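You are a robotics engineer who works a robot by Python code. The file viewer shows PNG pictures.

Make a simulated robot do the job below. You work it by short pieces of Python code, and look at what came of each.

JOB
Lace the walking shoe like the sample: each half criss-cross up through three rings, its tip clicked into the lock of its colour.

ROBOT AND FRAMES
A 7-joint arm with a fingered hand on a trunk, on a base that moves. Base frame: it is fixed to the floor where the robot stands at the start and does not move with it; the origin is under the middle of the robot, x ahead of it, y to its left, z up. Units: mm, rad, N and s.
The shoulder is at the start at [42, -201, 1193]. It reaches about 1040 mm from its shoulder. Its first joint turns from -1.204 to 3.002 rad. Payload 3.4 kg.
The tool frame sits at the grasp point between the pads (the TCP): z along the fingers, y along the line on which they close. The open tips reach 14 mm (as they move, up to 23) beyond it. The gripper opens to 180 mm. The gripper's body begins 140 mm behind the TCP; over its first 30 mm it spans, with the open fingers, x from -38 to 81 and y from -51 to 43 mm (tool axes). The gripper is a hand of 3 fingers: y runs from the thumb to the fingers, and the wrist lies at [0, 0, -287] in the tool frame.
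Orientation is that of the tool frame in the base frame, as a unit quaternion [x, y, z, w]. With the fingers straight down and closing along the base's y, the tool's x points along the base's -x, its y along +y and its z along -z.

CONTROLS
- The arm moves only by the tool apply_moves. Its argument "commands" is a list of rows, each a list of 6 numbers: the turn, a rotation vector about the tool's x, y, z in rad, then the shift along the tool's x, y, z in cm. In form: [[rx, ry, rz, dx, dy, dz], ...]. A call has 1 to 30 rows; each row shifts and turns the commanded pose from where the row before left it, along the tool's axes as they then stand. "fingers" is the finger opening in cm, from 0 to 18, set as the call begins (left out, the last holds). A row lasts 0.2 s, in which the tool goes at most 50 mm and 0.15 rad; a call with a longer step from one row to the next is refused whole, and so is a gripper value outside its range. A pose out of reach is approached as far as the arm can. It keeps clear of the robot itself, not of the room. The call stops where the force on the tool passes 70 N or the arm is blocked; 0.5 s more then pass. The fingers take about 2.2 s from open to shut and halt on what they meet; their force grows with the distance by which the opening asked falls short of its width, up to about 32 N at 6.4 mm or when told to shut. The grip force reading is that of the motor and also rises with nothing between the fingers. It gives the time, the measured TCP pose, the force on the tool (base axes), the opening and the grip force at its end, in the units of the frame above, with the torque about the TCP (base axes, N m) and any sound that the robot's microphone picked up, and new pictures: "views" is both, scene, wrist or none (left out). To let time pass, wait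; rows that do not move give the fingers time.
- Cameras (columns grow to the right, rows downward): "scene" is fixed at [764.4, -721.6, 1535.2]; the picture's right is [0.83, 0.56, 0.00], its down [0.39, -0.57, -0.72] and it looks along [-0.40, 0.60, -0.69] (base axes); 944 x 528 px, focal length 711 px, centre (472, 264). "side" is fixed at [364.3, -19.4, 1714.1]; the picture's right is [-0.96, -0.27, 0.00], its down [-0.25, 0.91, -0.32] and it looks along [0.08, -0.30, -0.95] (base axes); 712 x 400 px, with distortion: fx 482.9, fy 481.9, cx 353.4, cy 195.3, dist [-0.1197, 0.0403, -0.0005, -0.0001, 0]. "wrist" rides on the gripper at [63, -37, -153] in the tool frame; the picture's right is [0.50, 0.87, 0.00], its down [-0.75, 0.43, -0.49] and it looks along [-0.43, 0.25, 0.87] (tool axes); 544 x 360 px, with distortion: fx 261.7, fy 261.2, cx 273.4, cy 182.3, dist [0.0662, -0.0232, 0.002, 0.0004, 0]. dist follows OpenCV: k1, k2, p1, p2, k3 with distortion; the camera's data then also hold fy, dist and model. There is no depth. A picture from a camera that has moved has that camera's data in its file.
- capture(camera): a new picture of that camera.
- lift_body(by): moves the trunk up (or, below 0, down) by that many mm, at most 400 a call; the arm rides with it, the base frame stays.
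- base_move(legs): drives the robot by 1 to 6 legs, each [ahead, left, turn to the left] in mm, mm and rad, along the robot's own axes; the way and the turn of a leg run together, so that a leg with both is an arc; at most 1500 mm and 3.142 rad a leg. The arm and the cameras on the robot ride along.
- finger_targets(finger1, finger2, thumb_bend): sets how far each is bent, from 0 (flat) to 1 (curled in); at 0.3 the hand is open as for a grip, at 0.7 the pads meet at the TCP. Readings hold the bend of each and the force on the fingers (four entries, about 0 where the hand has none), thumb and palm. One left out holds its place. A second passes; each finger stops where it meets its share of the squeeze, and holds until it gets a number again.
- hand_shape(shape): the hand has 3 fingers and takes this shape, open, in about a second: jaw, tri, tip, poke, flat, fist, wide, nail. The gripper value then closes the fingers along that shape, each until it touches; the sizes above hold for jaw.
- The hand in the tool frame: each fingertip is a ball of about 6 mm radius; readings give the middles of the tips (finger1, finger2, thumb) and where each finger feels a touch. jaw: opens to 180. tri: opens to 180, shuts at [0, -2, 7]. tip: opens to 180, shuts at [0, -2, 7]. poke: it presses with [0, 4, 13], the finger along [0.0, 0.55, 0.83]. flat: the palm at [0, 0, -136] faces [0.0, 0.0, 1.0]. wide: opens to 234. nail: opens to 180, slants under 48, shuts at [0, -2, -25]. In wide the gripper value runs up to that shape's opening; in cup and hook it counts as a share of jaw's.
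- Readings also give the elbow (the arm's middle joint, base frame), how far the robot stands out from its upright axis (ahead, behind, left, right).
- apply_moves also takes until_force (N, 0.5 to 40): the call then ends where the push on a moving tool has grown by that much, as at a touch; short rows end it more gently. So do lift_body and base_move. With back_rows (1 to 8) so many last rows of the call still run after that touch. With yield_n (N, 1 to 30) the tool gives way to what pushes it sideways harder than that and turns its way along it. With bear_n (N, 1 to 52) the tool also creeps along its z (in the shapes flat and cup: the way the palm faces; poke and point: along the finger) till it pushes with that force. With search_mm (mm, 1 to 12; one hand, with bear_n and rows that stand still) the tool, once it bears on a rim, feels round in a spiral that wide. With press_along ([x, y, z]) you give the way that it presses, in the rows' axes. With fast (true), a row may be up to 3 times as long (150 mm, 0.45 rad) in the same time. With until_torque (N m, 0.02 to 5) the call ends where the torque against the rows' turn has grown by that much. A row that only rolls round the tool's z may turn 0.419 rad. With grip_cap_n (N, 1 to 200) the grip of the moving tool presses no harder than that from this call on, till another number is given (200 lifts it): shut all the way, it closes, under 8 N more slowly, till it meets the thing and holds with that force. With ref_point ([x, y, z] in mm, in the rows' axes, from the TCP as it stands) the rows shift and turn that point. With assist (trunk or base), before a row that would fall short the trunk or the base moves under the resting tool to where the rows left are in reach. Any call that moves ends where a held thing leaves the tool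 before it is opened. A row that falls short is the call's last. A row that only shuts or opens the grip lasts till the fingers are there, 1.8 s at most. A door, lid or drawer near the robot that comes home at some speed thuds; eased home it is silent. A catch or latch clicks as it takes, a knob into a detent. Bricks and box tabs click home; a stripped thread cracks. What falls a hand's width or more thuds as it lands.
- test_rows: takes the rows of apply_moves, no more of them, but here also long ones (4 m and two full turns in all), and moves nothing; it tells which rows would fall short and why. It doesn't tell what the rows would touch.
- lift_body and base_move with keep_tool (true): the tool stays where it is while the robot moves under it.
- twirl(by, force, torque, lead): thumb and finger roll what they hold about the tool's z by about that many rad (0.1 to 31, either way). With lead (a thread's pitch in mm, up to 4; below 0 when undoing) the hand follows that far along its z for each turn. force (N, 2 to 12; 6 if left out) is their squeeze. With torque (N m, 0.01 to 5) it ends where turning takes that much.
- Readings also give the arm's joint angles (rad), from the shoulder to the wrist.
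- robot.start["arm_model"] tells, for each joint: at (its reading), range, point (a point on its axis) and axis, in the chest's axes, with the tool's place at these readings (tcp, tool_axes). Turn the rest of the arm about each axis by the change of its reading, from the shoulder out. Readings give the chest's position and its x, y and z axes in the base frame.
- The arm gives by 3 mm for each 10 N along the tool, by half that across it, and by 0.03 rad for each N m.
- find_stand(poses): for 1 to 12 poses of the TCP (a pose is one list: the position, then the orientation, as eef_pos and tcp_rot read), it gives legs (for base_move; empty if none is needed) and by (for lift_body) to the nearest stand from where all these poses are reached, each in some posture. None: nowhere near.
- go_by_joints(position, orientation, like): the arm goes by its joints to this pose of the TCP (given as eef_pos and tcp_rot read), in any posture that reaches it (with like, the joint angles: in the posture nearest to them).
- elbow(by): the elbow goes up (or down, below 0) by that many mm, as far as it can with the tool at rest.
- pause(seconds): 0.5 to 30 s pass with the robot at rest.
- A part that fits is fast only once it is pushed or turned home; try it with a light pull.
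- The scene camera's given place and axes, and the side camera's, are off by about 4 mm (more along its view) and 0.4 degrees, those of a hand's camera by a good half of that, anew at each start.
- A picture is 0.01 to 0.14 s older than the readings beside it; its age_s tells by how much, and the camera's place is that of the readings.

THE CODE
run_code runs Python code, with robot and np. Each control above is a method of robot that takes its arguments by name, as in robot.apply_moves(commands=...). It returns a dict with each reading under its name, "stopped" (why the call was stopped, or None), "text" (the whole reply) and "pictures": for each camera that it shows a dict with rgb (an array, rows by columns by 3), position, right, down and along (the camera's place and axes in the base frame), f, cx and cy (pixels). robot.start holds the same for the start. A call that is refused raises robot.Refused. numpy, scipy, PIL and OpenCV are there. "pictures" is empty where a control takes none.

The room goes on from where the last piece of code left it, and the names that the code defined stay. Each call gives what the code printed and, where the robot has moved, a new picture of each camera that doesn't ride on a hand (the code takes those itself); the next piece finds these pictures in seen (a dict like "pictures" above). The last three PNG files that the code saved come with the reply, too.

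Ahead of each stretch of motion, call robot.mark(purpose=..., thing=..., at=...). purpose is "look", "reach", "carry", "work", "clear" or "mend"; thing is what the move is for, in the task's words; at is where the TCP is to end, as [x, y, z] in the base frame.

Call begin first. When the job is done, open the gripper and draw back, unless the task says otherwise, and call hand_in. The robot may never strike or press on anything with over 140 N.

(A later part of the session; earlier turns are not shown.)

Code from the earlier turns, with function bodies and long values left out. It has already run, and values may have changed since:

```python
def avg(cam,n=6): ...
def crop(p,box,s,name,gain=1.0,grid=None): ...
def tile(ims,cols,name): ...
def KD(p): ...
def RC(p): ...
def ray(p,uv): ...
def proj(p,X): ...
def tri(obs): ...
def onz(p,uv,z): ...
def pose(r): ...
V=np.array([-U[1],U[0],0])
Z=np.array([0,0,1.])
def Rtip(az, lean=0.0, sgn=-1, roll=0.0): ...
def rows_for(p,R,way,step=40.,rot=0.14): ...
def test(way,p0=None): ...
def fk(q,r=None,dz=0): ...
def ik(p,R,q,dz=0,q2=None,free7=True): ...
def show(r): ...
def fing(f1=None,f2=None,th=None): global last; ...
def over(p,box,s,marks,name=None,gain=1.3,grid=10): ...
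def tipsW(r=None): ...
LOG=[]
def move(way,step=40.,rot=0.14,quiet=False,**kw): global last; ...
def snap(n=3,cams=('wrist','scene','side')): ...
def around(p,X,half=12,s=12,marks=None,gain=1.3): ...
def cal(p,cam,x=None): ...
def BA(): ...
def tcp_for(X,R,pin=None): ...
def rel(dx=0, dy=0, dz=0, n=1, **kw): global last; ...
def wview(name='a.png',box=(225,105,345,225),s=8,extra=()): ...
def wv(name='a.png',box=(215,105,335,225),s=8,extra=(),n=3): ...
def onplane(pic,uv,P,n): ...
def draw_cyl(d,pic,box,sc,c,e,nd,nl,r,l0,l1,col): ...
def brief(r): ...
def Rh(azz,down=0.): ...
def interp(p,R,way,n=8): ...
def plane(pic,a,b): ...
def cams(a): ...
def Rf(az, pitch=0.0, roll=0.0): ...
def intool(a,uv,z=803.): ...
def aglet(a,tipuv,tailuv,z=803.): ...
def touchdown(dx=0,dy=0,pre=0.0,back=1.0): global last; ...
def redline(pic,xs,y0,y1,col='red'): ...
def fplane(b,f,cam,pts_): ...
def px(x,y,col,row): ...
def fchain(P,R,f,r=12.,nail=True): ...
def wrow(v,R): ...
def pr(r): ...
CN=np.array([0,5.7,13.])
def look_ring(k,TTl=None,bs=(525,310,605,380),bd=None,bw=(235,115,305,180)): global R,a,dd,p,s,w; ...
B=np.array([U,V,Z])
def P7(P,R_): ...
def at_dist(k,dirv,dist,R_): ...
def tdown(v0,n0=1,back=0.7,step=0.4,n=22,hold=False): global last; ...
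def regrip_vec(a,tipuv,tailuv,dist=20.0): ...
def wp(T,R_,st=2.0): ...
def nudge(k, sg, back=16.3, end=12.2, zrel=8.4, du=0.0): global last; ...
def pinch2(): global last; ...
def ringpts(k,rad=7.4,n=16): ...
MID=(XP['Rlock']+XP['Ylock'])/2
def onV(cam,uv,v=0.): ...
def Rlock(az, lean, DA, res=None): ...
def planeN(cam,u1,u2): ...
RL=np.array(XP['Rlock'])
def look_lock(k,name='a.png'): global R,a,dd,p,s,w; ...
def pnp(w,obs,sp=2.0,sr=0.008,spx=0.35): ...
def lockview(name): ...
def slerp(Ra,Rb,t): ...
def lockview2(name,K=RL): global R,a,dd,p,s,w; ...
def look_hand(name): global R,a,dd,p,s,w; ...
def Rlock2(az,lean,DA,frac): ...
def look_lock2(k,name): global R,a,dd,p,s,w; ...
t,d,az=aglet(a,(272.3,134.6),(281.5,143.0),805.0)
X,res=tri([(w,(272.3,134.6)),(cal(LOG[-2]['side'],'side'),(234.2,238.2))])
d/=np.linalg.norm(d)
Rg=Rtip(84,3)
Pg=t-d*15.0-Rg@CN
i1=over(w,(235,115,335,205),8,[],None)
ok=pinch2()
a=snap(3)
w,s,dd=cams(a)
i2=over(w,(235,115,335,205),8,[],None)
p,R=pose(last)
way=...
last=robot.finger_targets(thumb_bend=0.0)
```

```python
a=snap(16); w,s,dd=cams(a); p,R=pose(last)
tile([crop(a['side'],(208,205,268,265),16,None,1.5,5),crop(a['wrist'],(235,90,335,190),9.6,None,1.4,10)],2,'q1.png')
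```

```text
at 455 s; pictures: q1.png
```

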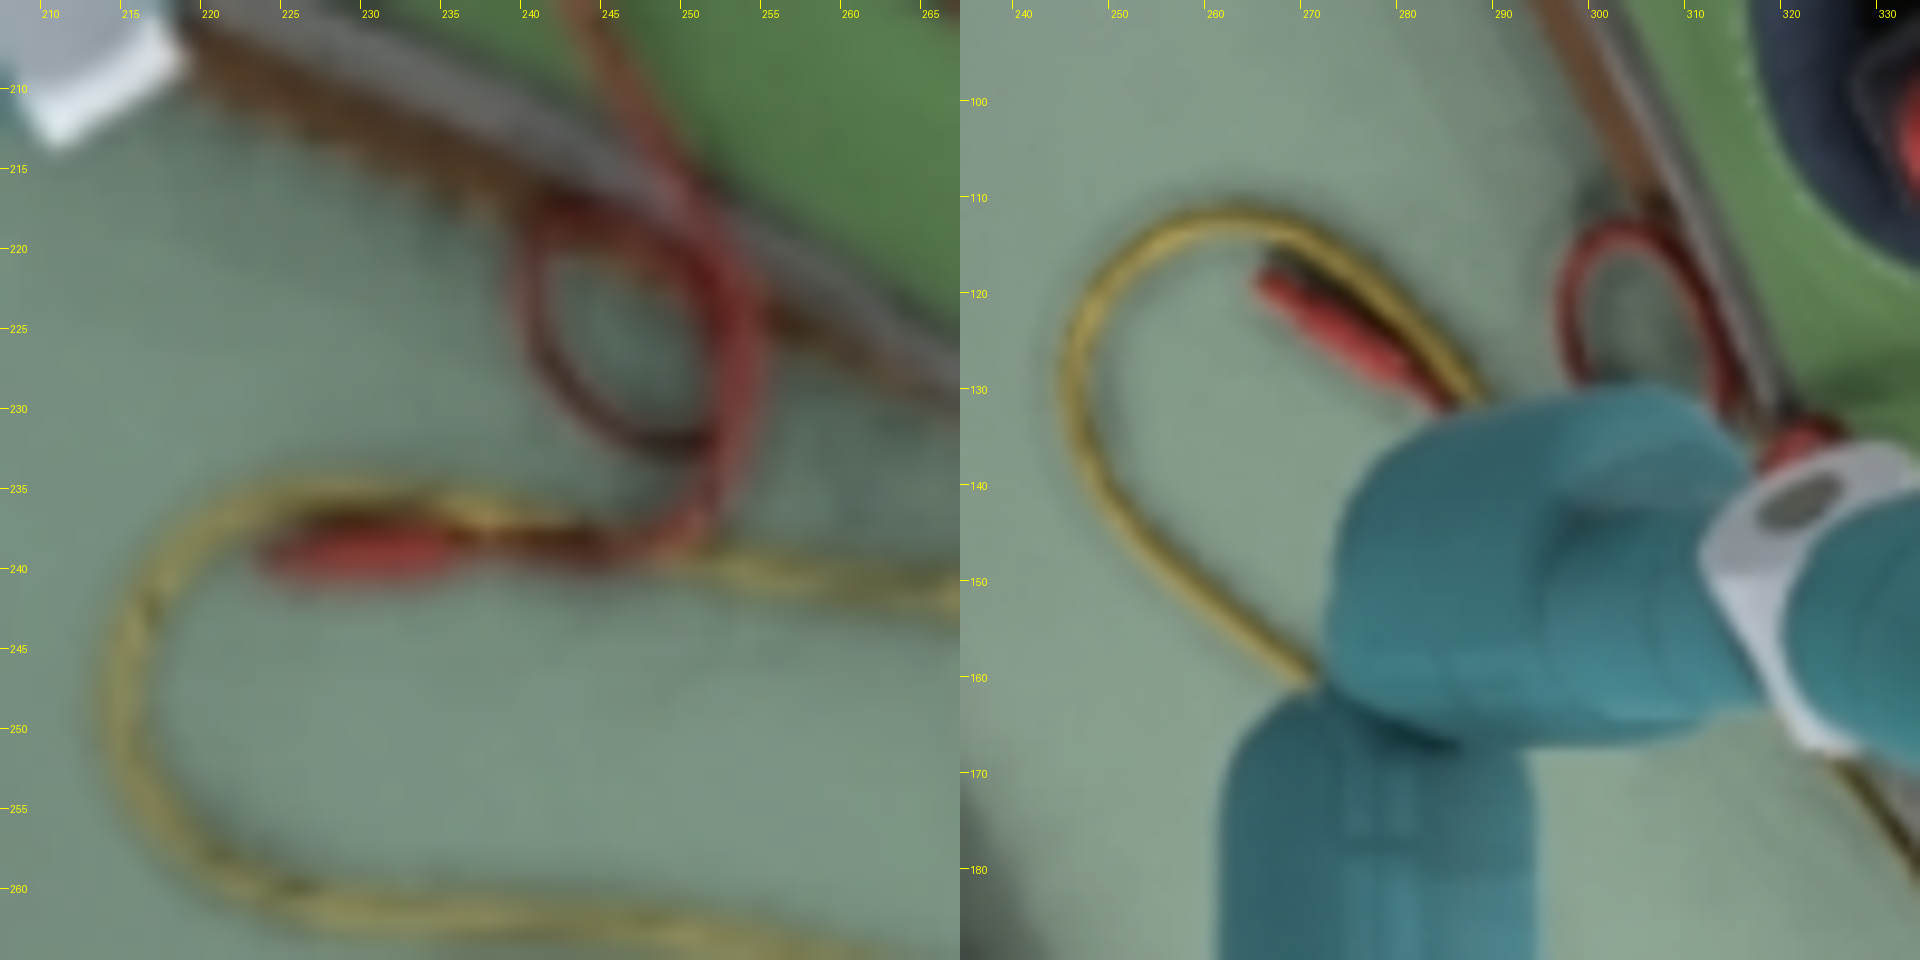

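```python
t=onz(dd,(223.6,239.4),803.); b_=onz(dd,(236.6,238.9),803.); d=(t-b_)/np.linalg.norm(t-b_); az=np.degrees(np.arctan2(d[1],d[0])); print(t,b_,az,B@(t-MID))
t2,d2,az2=aglet(a,(265.7,118.3),(281.5,129.3))
Rg=Rtip(az,10); nL=np.array([-d[1],d[0],0]); Pg=t-d*17.5-Rg@CN+nL*1.3; Pg[2]=819.8; print(Pg,B@(Pg-MID))
print('PIP1',B@(Pg+Rg@np.array([50,29,-72])-MID),'DIP1',B@(Pg+Rg@np.array([38,24,-24])-MID),'thumb',Pg+Rg@np.array([0,-130,-9]))
robot.mark(purpose='mend',thing='fallen red lace tip',at=[float(x) for x in Pg])
way=[(Pg+nL*8+Z*110,Rtip(az,8),30),(Pg+nL*2+Z*22,Rg,22)]
test([(x[0],x[1]) for x in way]+[(Pg,Rg)])
last=robot.finger_targets(finger1=0.683,finger2=0.683); pr(last)
move(way,quiet=True); pr(last)
a=snap(8); w,s,dd=cams(a); p,R=pose(last)
tile([over(w,(225,105,335,205),9,[(t,0.3),(t-d*24.5,0.3)]),crop(a['wrist'],(0,0,544,360),1.8,None,1.3,50)],2,'q2.png')
```

```text
[ 659.18 -152.31  803.  ] [ 634.97 -160.33  803.  ] 18.33571112143448 [   1.82   98.89 -120.47]
tip [ 660.34 -153.71  803.  ] tail [ 636.35 -161.61  803.  ] len 25.3 az 18.2
[ 645.34 -155.53  819.8 ] [ -11.52   94.   -103.67]
PIP1 [-27.19  31.23 -37.8 ] DIP1 [-20.35  47.75 -84.21] thumb [ 765.38 -115.74  851.24]
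every row is in reach
fingertips at the last pose, as now bent (base frame): [[647.0, -160.0, 813.0], [643.0, -153.0, 812.0], [767.0, -116.0, 852.0]]
t 455.9 None fingers pos [655.5, -184.7, 989.2] ff [0.1, 0.0, 0.1] gf 0.1 tips [[9.3, 5.4, 8.1], [-8.9, 5.4, 6.9], [-0.5, -138.1, -16.8]] touch None
  err [ 0.39 -0.57 -0.1 ] [ 0.14 -0.08 -0.11]
t 458.1 None fingers pos [645.1, -154.2, 841.7] ff [0.0, 0.1, 0.0] gf 0.1 tips [[8.5, 5.4, 7.4], [-8.9, 5.4, 6.9], [0.3, -145.2, -19.3]] touch None
at 458 s; pictures: scene, side, q2.png
```

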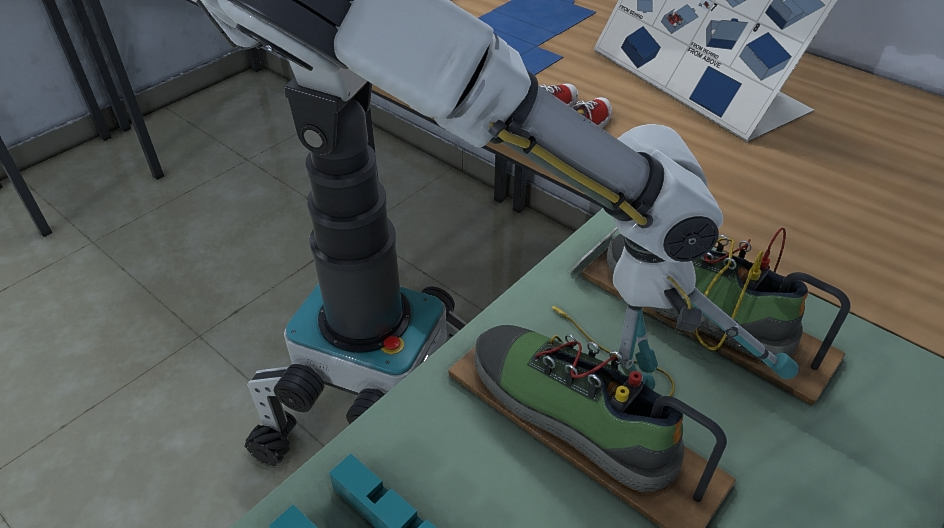

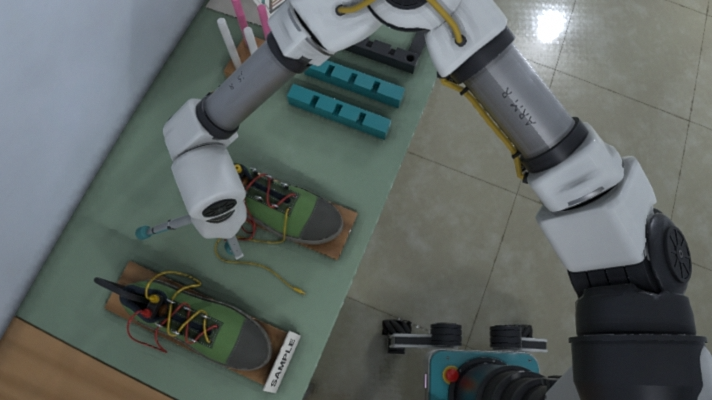

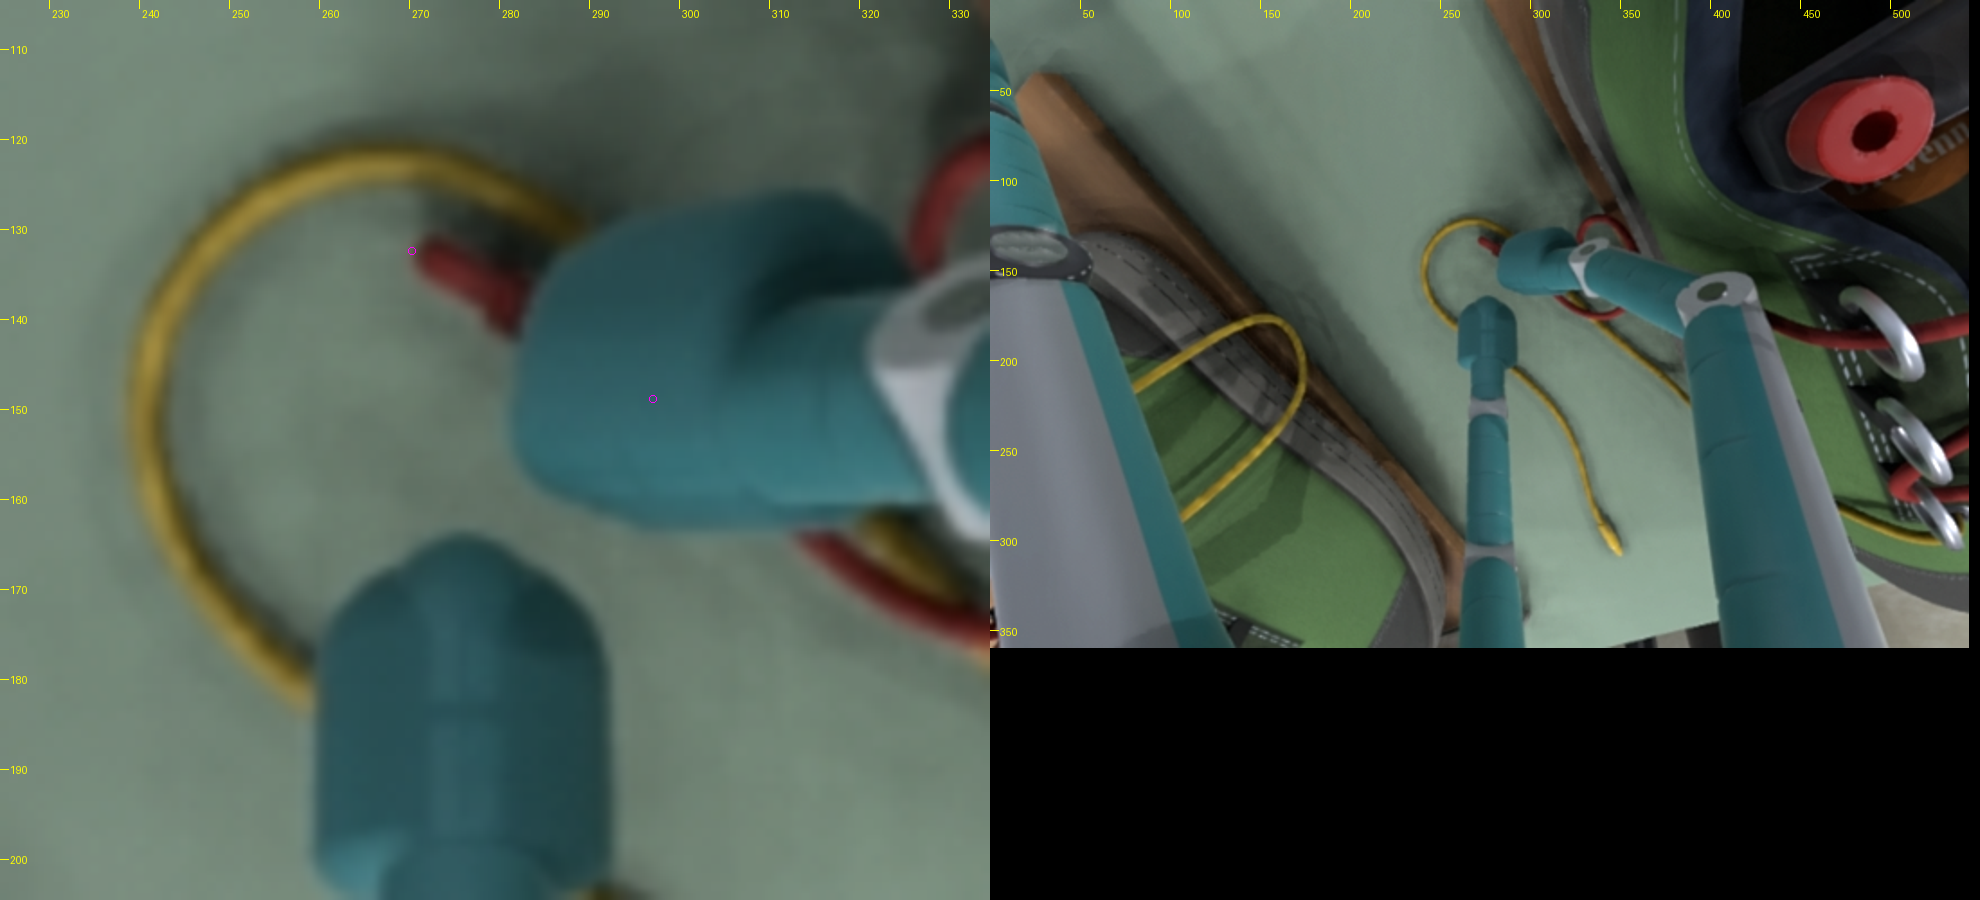

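```python
t,d_,az_=aglet(a,(271.0,132.1),(282.0,139.0))
Rg=Rtip(az,8); Pg=t-d*15.0-Rg@CN+nL*1.2; Pg[2]=819.7; print(Pg)
move([(Pg+Z*6,Rg,5),(Pg,Rg,1.5)],quiet=True,until_force=1.0); pr(last)
a=snap(4); w,s,dd=cams(a); i1=over(w,(235,115,335,205),8,[],None)
if not last['stopped']:
    p,R=pose(last)
    last=robot.apply_moves(commands=[wrow(nL*2.3-Z*0.1,R)]*7,until_force=1.2); pr(last)
a=snap(4); w,s,dd=cams(a); p,R=pose(last); i2=over(w,(235,115,335,205),8,[],None)
tile([i1,i2],2,'q3.png')
```

```text
tip [ 658.97 -152.9   803.  ] tail [ 649.41 -155.99  803.  ] len 10.0 az 17.9
[ 648.   -155.27  819.7 ]
  err [1.   0.27 3.9 ] [-0.25 -0.25 -0.17]
t 460.2 stopped in row 8: the force on the tool changed by as much as was asked; the commanded pose now lies on the row's line, as far along as the tool got fingers pos [649.0, -155.0, 823.6] ff [1.8, 0.0, 0.1] gf 0.8 tips [[9.1, 4.7, 5.8], [-8.9, 5.4, 6.9], [-0.3, -149.1, -23.5]] touch [[54.2, 31.2, -65.8], None, None]
at 460 s; pictures: scene, side, q3.png
```

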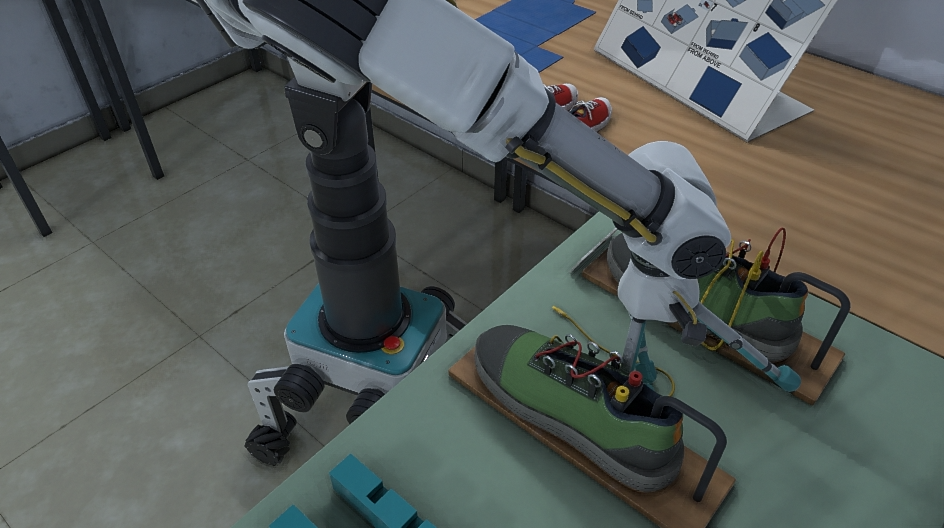

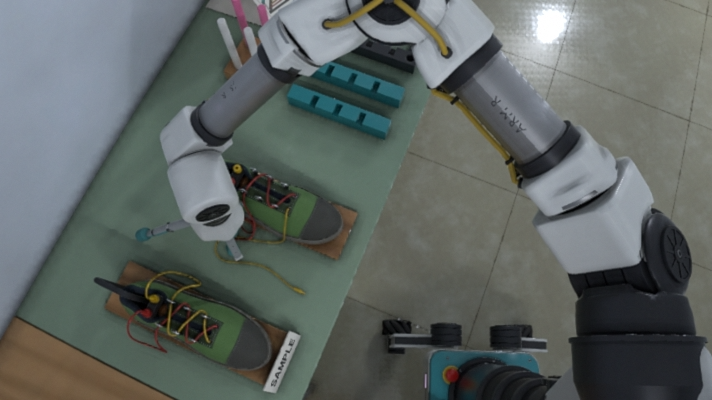

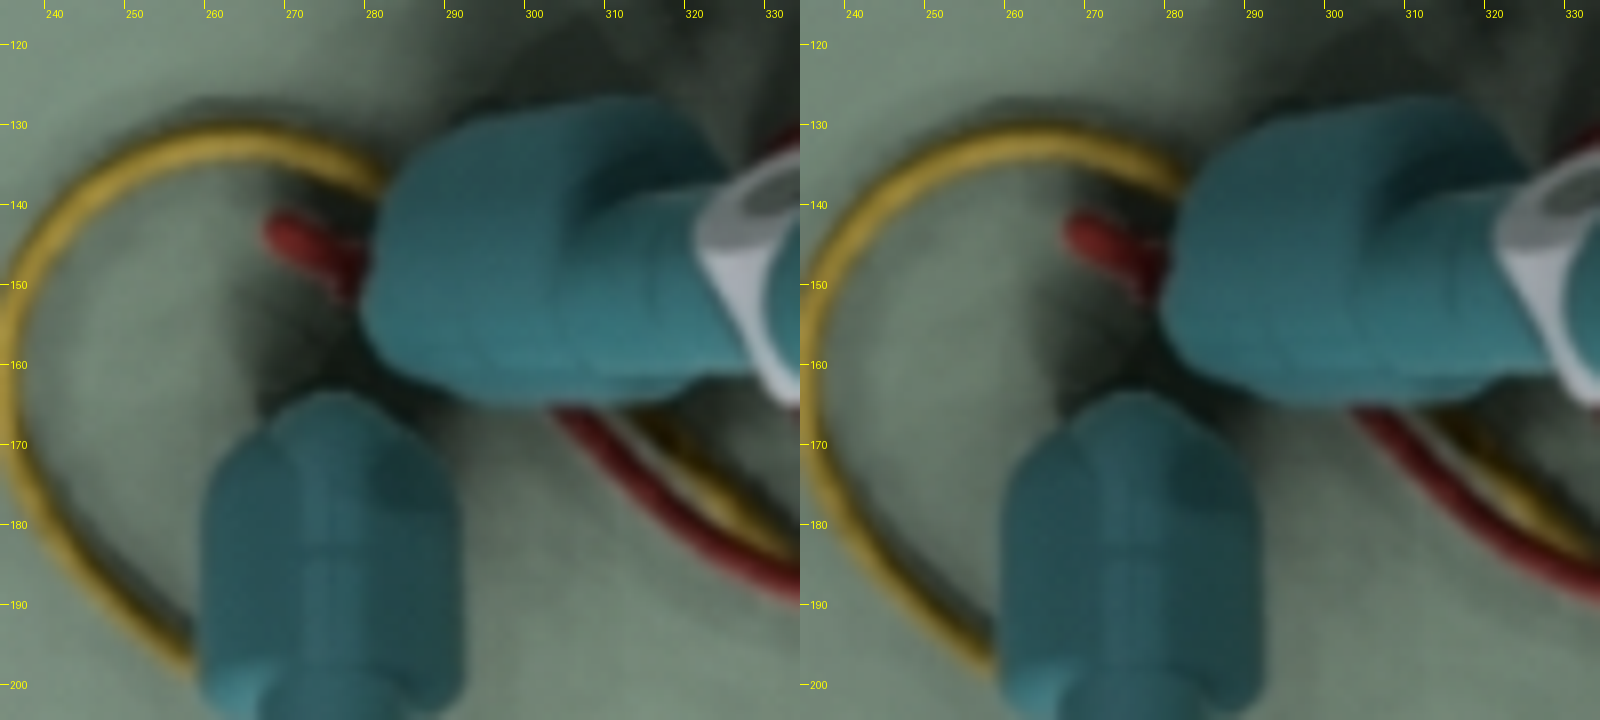

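```python
t,d_,az_=aglet(a,(267.8,142.3),(279.5,149.5))
Rg=Rtip(az,8,roll=-5); Pg=t-d*15.0-Rg@CN+nL*1.0; Pg[2]=819.2; print(Pg)
move([(Pg+Z*2.5,Rg,1.5),(Pg,Rg,1.0)],rot=0.05,quiet=True,until_force=1.0); pr(last)
a=snap(4); w,s,dd=cams(a); i1=over(w,(235,115,335,205),8,[],None)
if not last['stopped']:
    p,R=pose(last)
    Pn=Pg+nL*16+R@CN-Rtip(az,10)@CN; Pn[2]=818.8
    move([(Pn,Rtip(az,10),2.3)],quiet=True,until_force=1.2); pr(last)
a=snap(4); w,s,dd=cams(a); p,R=pose(last); i2=over(w,(235,115,335,205),8,[],None)
tile([i1,i2],2,'q4.png')
```

```text
tip [ 659.59 -153.    803.  ] tail [ 650.27 -155.95  803.  ] len 9.8 az 17.6
[ 648.3  -154.43  819.2 ]
  err [-1.    0.33  0.9 ] [-0.02  0.17  0.01]
t 461.5 None fingers pos [647.3, -154.1, 820.1] ff [0.0, 0.1, 0.0] gf 0.1 tips [[10.2, 7.1, 8.2], [-8.9, 5.4, 6.9], [-0.3, -149.1, -23.5]] touch None
  err [-0.34 -0.67  0.5 ] [ 0.17 -0.    0.31]
t 463.7 None fingers pos [642.8, -141.2, 819.3] ff [0.1, 0.0, 0.1] gf 0.0 tips [[9.2, 5.8, 6.7], [-8.9, 5.4, 6.9], [-0.3, -149.1, -23.5]] touch None
at 464 s; pictures: scene, side, q4.png
```

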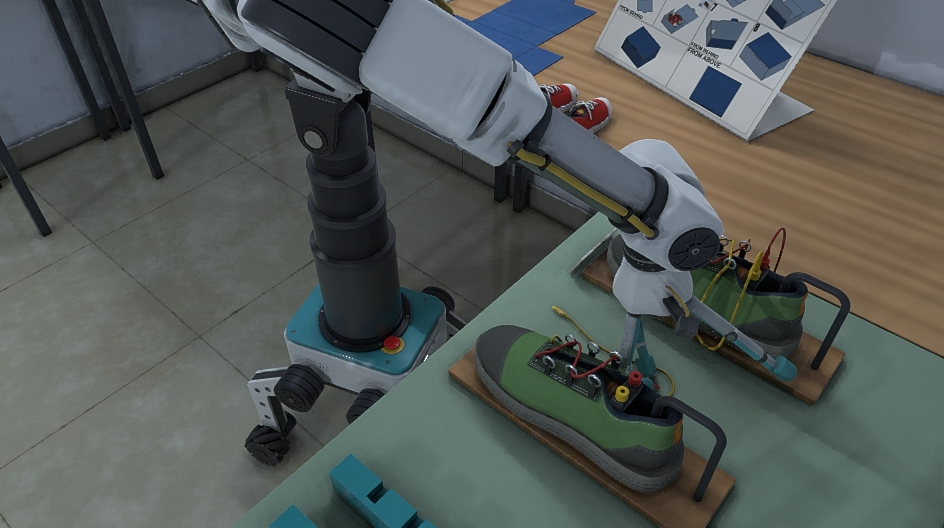

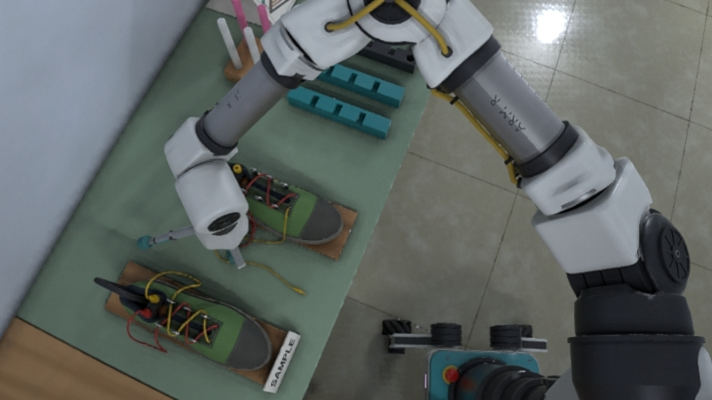

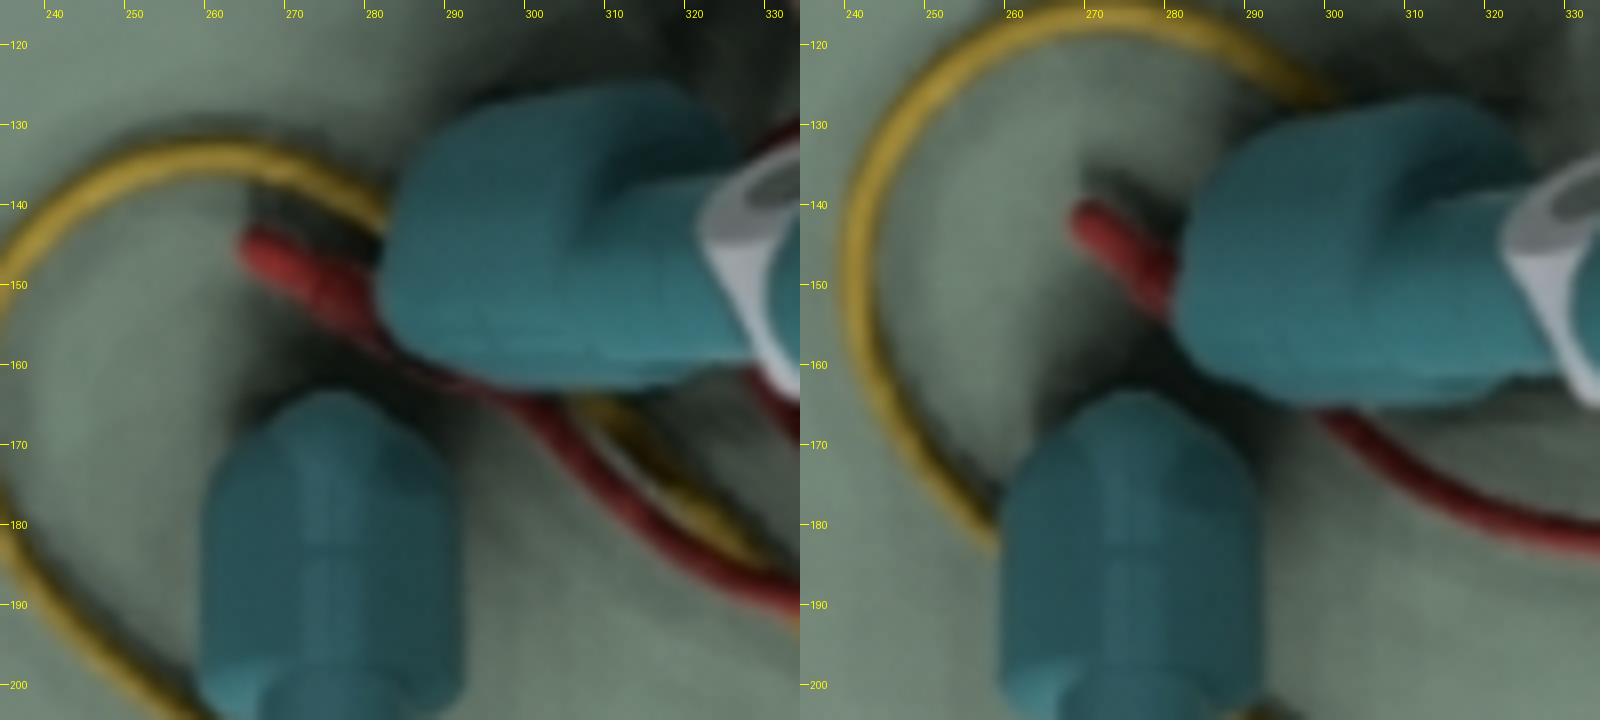

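```python
t,d,az=aglet(a,(268.8,140.5),(280.0,150.8))
print(intool(a,(268.8,140.5)),intool(a,(280.0,150.8)),intool(a,(300,166)))
az=11.; d=np.array([np.cos(np.radians(az)),np.sin(np.radians(az)),0])
Rg=Rtip(az,10); Pg=t-d*17.8-Rg@CN; Pg[2]=818.0; print(Pg-p)
move([(Pg+Z*1.2,Rg,2.0),(Pg,Rg,1.2)],rot=0.06,quiet=True,until_force=1.0); pr(last)
a=snap(4); w,s,dd=cams(a); p,R=pose(last); over(w,(235,115,335,205),10,[],'q5.png');
```

```text
tip [ 654.68 -143.37  803.  ] tail [ 644.22 -144.66  803.  ] len 10.5 az 7.0
[ 5.9  -7.55 17.88] [ 3.78  2.6  16.08] [ 1.9  19.99 13.  ]
[-2.3  -4.93 -1.3 ]
  err [ 1.2  -0.27 -1.  ] [ 0.13 -0.01 -0.32]
t 464.9 None fingers pos [641.7, -146.4, 817.0] ff [0.0, 0.0, 0.0] gf 0.0 tips [[10.8, 6.2, 7.9], [-8.9, 5.4, 6.9], [-0.3, -149.1, -23.5]] touch None
at 465 s; pictures: scene, side, q5.png
```

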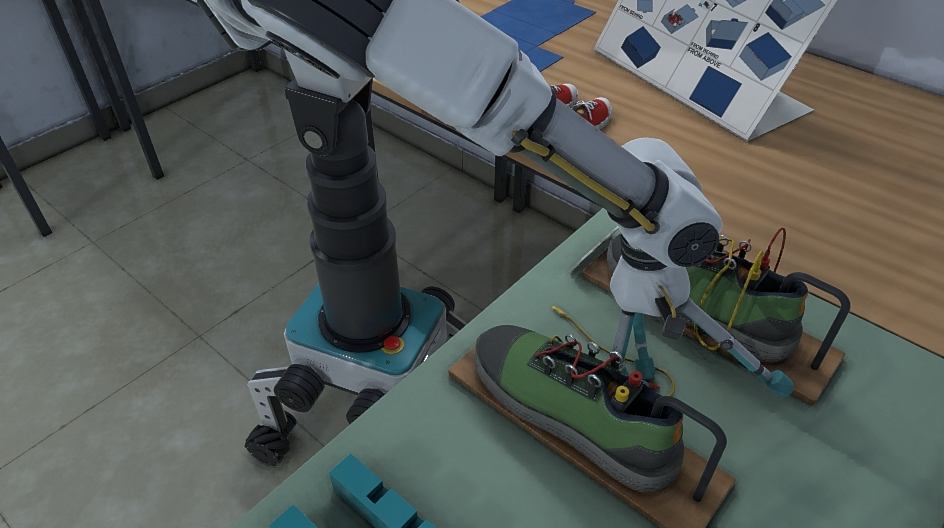

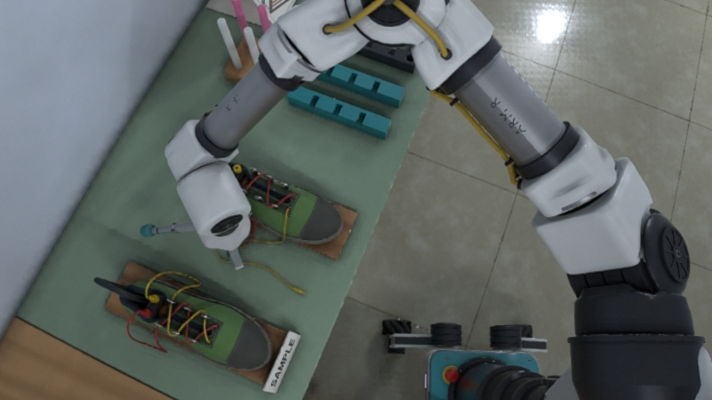

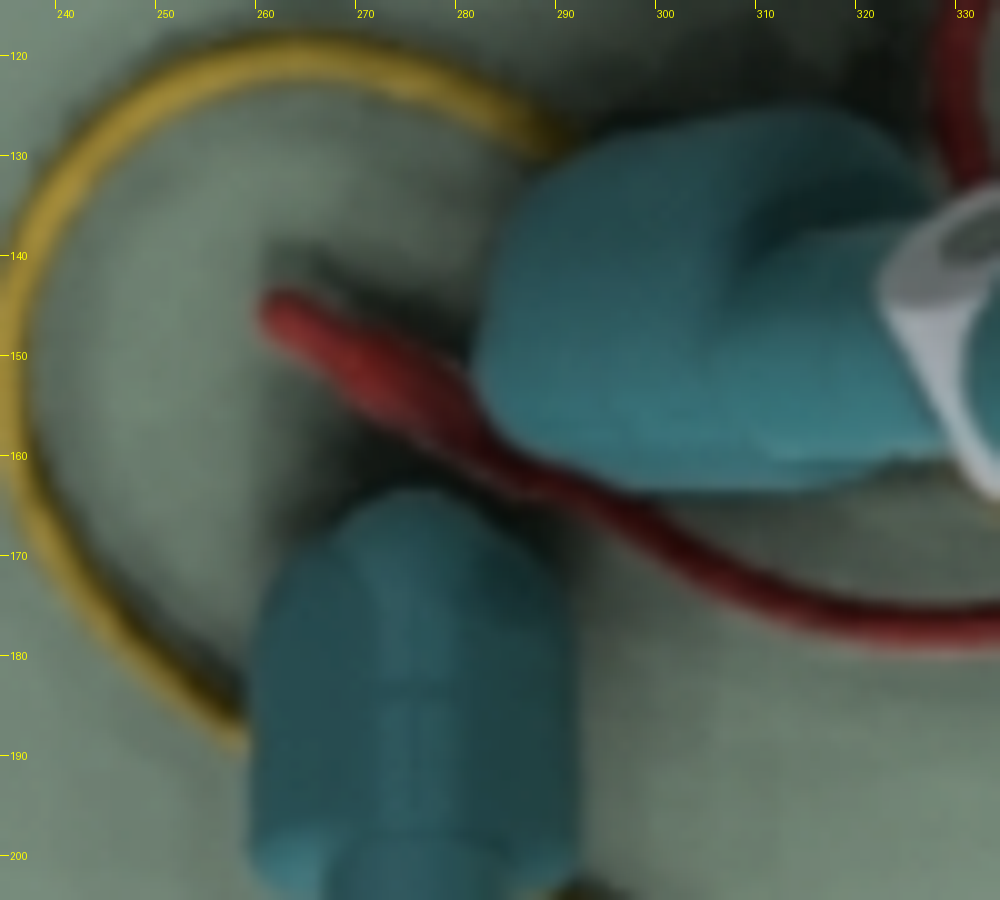

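```python
tdown(-d*0.7-Z*0.3,back=0.6,n=12)
a=snap(3); w,s,dd=cams(a); i1=over(w,(235,115,335,205),8,[],None)
last=robot.finger_targets(finger1=0.70,finger2=0.70); pr(last)
last=robot.finger_targets(finger1=0.724,finger2=0.724); pr(last)
a=snap(3); w,s,dd=cams(a); i2=over(w,(235,115,335,205),8,[],None)
tile([i1,i2],2,'q6.png')
```

```text
t 467.1 None fingers pos [641.2, -146.8, 817.0] ff [0.0, 0.0, 0.1] gf 0.0 tips [[9.6, 4.8, 8.1], [-9.8, 6.2, 8.2], [0.5, -148.5, -23.2]] touch None
['a touch in row 5; it went on from row 14']
t 468.6 None fingers pos [641.5, -145.8, 817.0] ff [0.5, 0.5, 0.0] gf 0.4 tips [[6.2, 2.8, 7.5], [-4.7, 2.6, 7.6], [0.5, -148.5, -23.2]] touch [[1.7, 5.0, 12.2], [-1.5, 4.3, 13.2], None]
t 469.6 None fingers pos [641.4, -145.8, 816.9] ff [3.5, 3.7, 0.0] gf 4.1 tips [[6.6, 1.4, 7.8], [-4.7, 2.6, 7.6], [0.5, -148.5, -23.2]] touch [[3.0, 4.1, 13.8], [-1.8, 4.6, 13.4], None]
at 470 s; pictures: scene, side, q6.png
```

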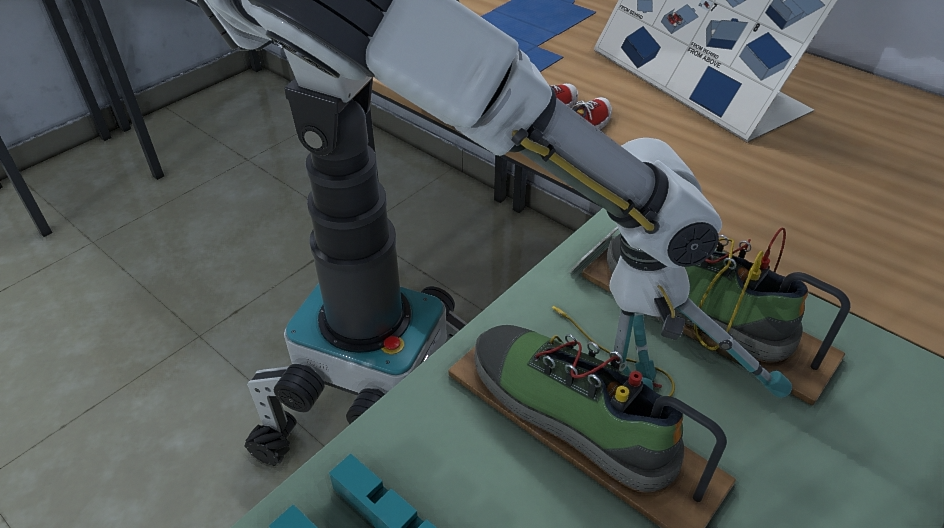

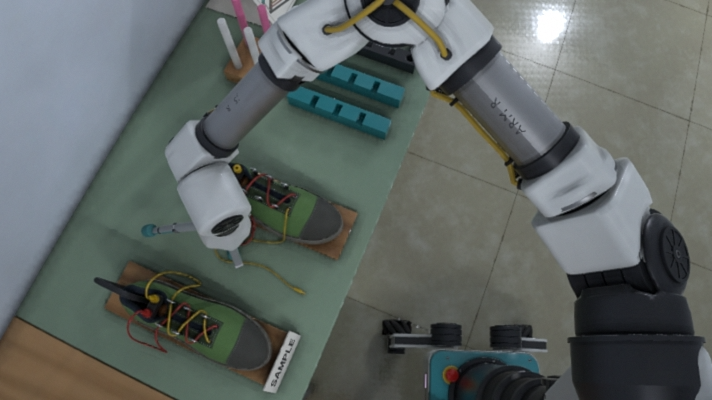

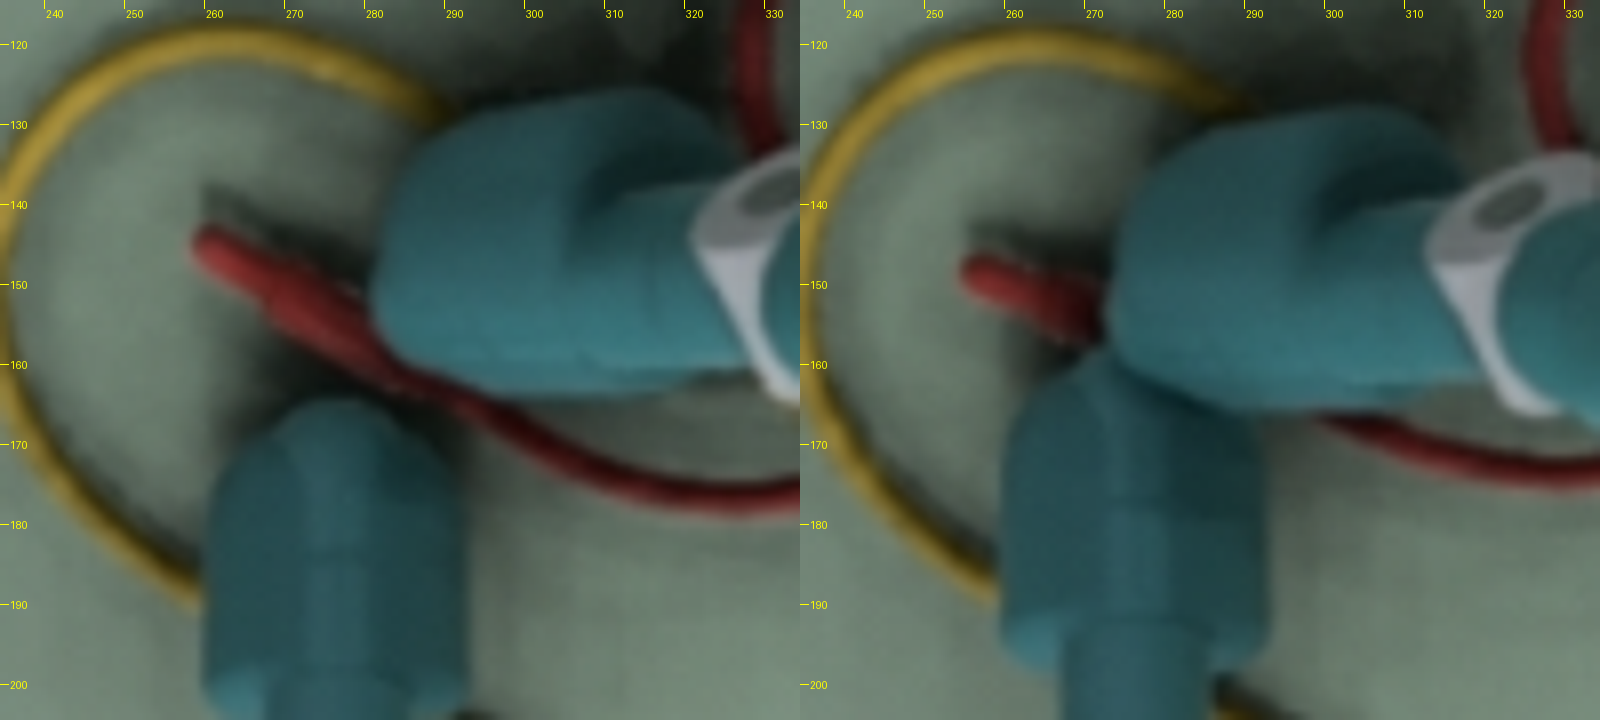

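```python
last=robot.finger_targets(finger1=0.692,finger2=0.692); pr(last)
p,R=pose(last)
last=robot.apply_moves(commands=[wrow(-Z*0.3+d*0.12,R)]*8+[wrow(Z*0.2,R)],until_force=1.5,back_rows=1); pr(last)
a=snap(3); w,s,dd=cams(a); i1=over(w,(235,115,335,205),8,[],None)
last=robot.finger_targets(finger1=0.703,finger2=0.703); pr(last)
last=robot.finger_targets(finger1=0.724,finger2=0.724); pr(last)
a=snap(3); w,s,dd=cams(a); i2=over(w,(235,115,335,205),8,[],None)
tile([i1,i2],2,'q7.png')
```

```text
t 470.5 None fingers pos [641.4, -145.8, 817.0] ff [0.0, 0.0, 0.0] gf 0.1 tips [[8.3, 3.2, 7.8], [-8.0, 3.8, 6.9], [0.5, -148.5, -23.2]] touch None
t 473.0 None fingers pos [641.3, -144.9, 815.4] ff [0.1, 0.2, 0.0] gf 0.0 tips [[7.1, 4.9, 7.2], [-7.3, 4.0, 7.1], [0.5, -148.5, -23.2]] touch None
t 474.4 None fingers pos [639.9, -144.7, 817.0] ff [1.4, 1.5, 0.1] gf 1.7 tips [[5.2, 3.7, 8.0], [-6.3, 4.0, 7.6], [0.5, -148.5, -23.2]] touch [[1.7, 4.7, 10.7], [-2.8, 3.5, 10.1], None]
t 475.3 None fingers pos [641.9, -145.5, 815.8] ff [3.7, 3.6, 0.1] gf 3.9 tips [[4.8, 0.6, 6.7], [-5.0, 1.1, 7.5], [0.5, -148.5, -23.2]] touch [[2.1, 3.3, 12.1], [-2.5, 3.0, 12.5], None]
at 475 s; pictures: scene, side, q7.png
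```

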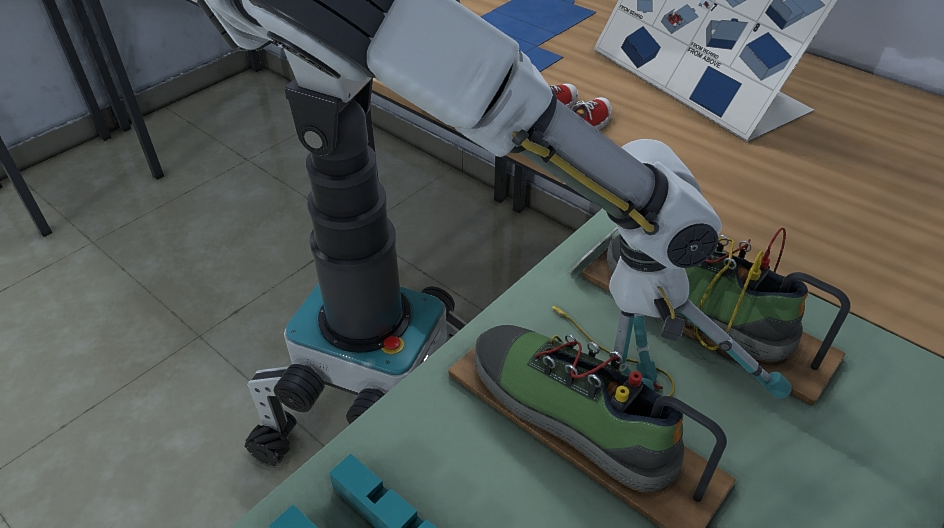

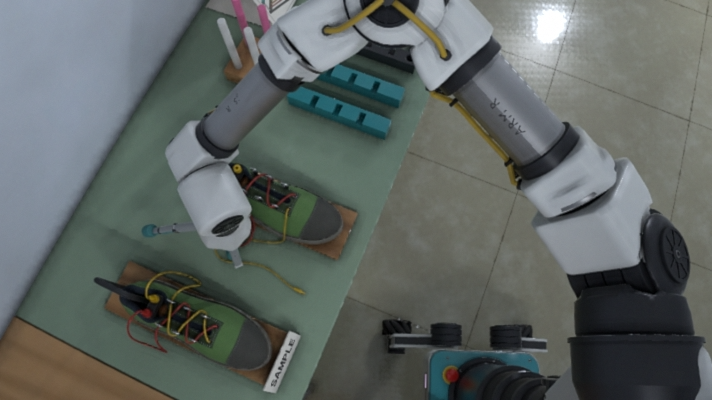

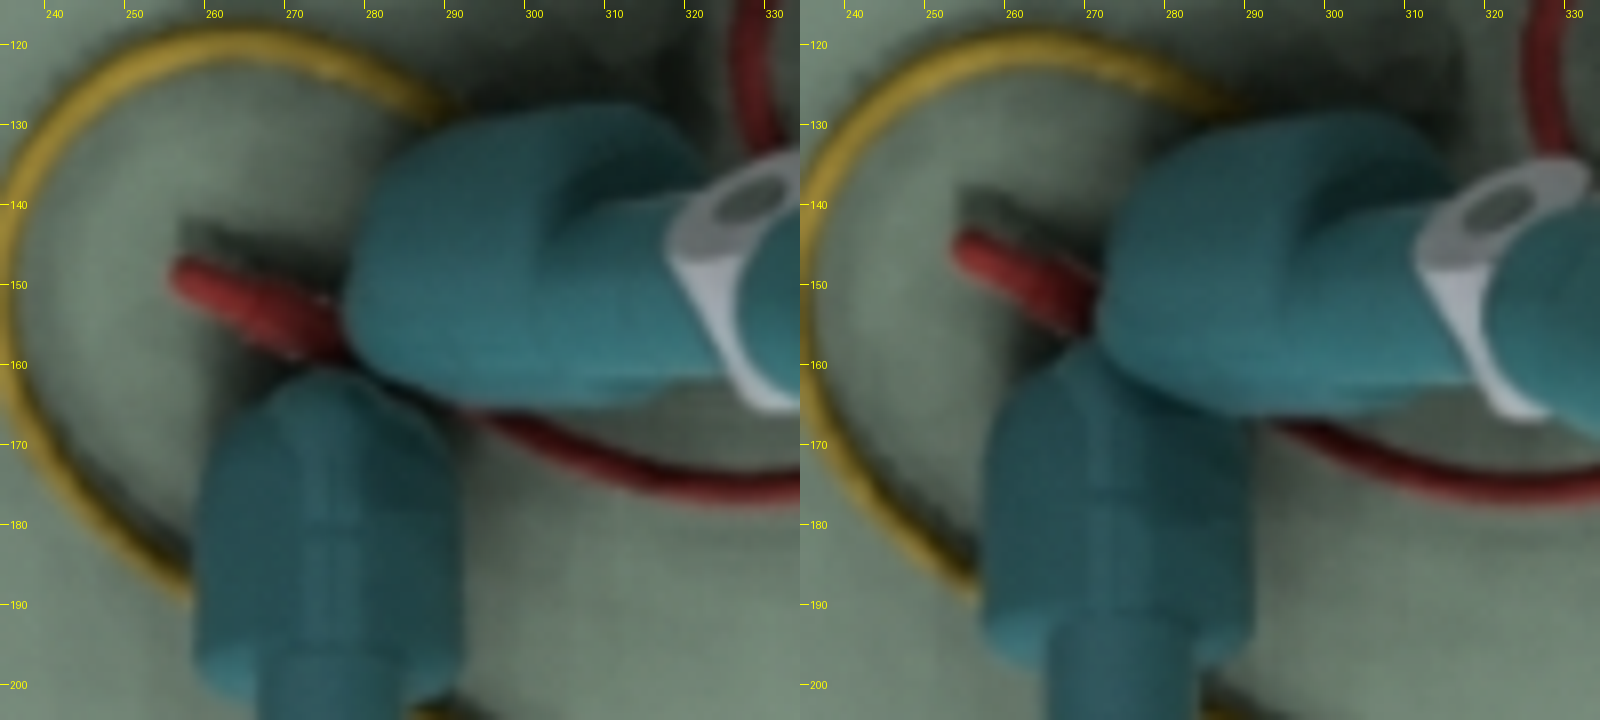

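```python
robot.mark(purpose='carry',thing='red lace tip to the red lock',at=[float(x) for x in RL+Z*20-V*8])
p,R=pose(last)
way=[(p+Z*12+V*2,R,6),(np.array([655,-142,880.]),Rtip(5,10),18),(np.array([668,-160,960.]),Rtip(-15,8),22),(np.array([668,-200,990.]),Rtip(-65,0),22)]
move(way,rot=0.11,quiet=True); pr(last)
look_hand('q8.png')
```

```text
err [0.  0.  0.1] [-0.36  0.04  0.07]
t 479.7 None fingers pos [668.0, -200.0, 990.1] ff [3.9, 3.9, 0.0] gf 4.0 tips [[5.2, 1.4, 8.0], [-4.6, 2.3, 6.8], [0.5, -148.5, -23.2]] touch [[2.2, 2.8, 11.7], [-2.2, 3.1, 12.4], None]
at 480 s; pictures: scene, side, q8.png
```

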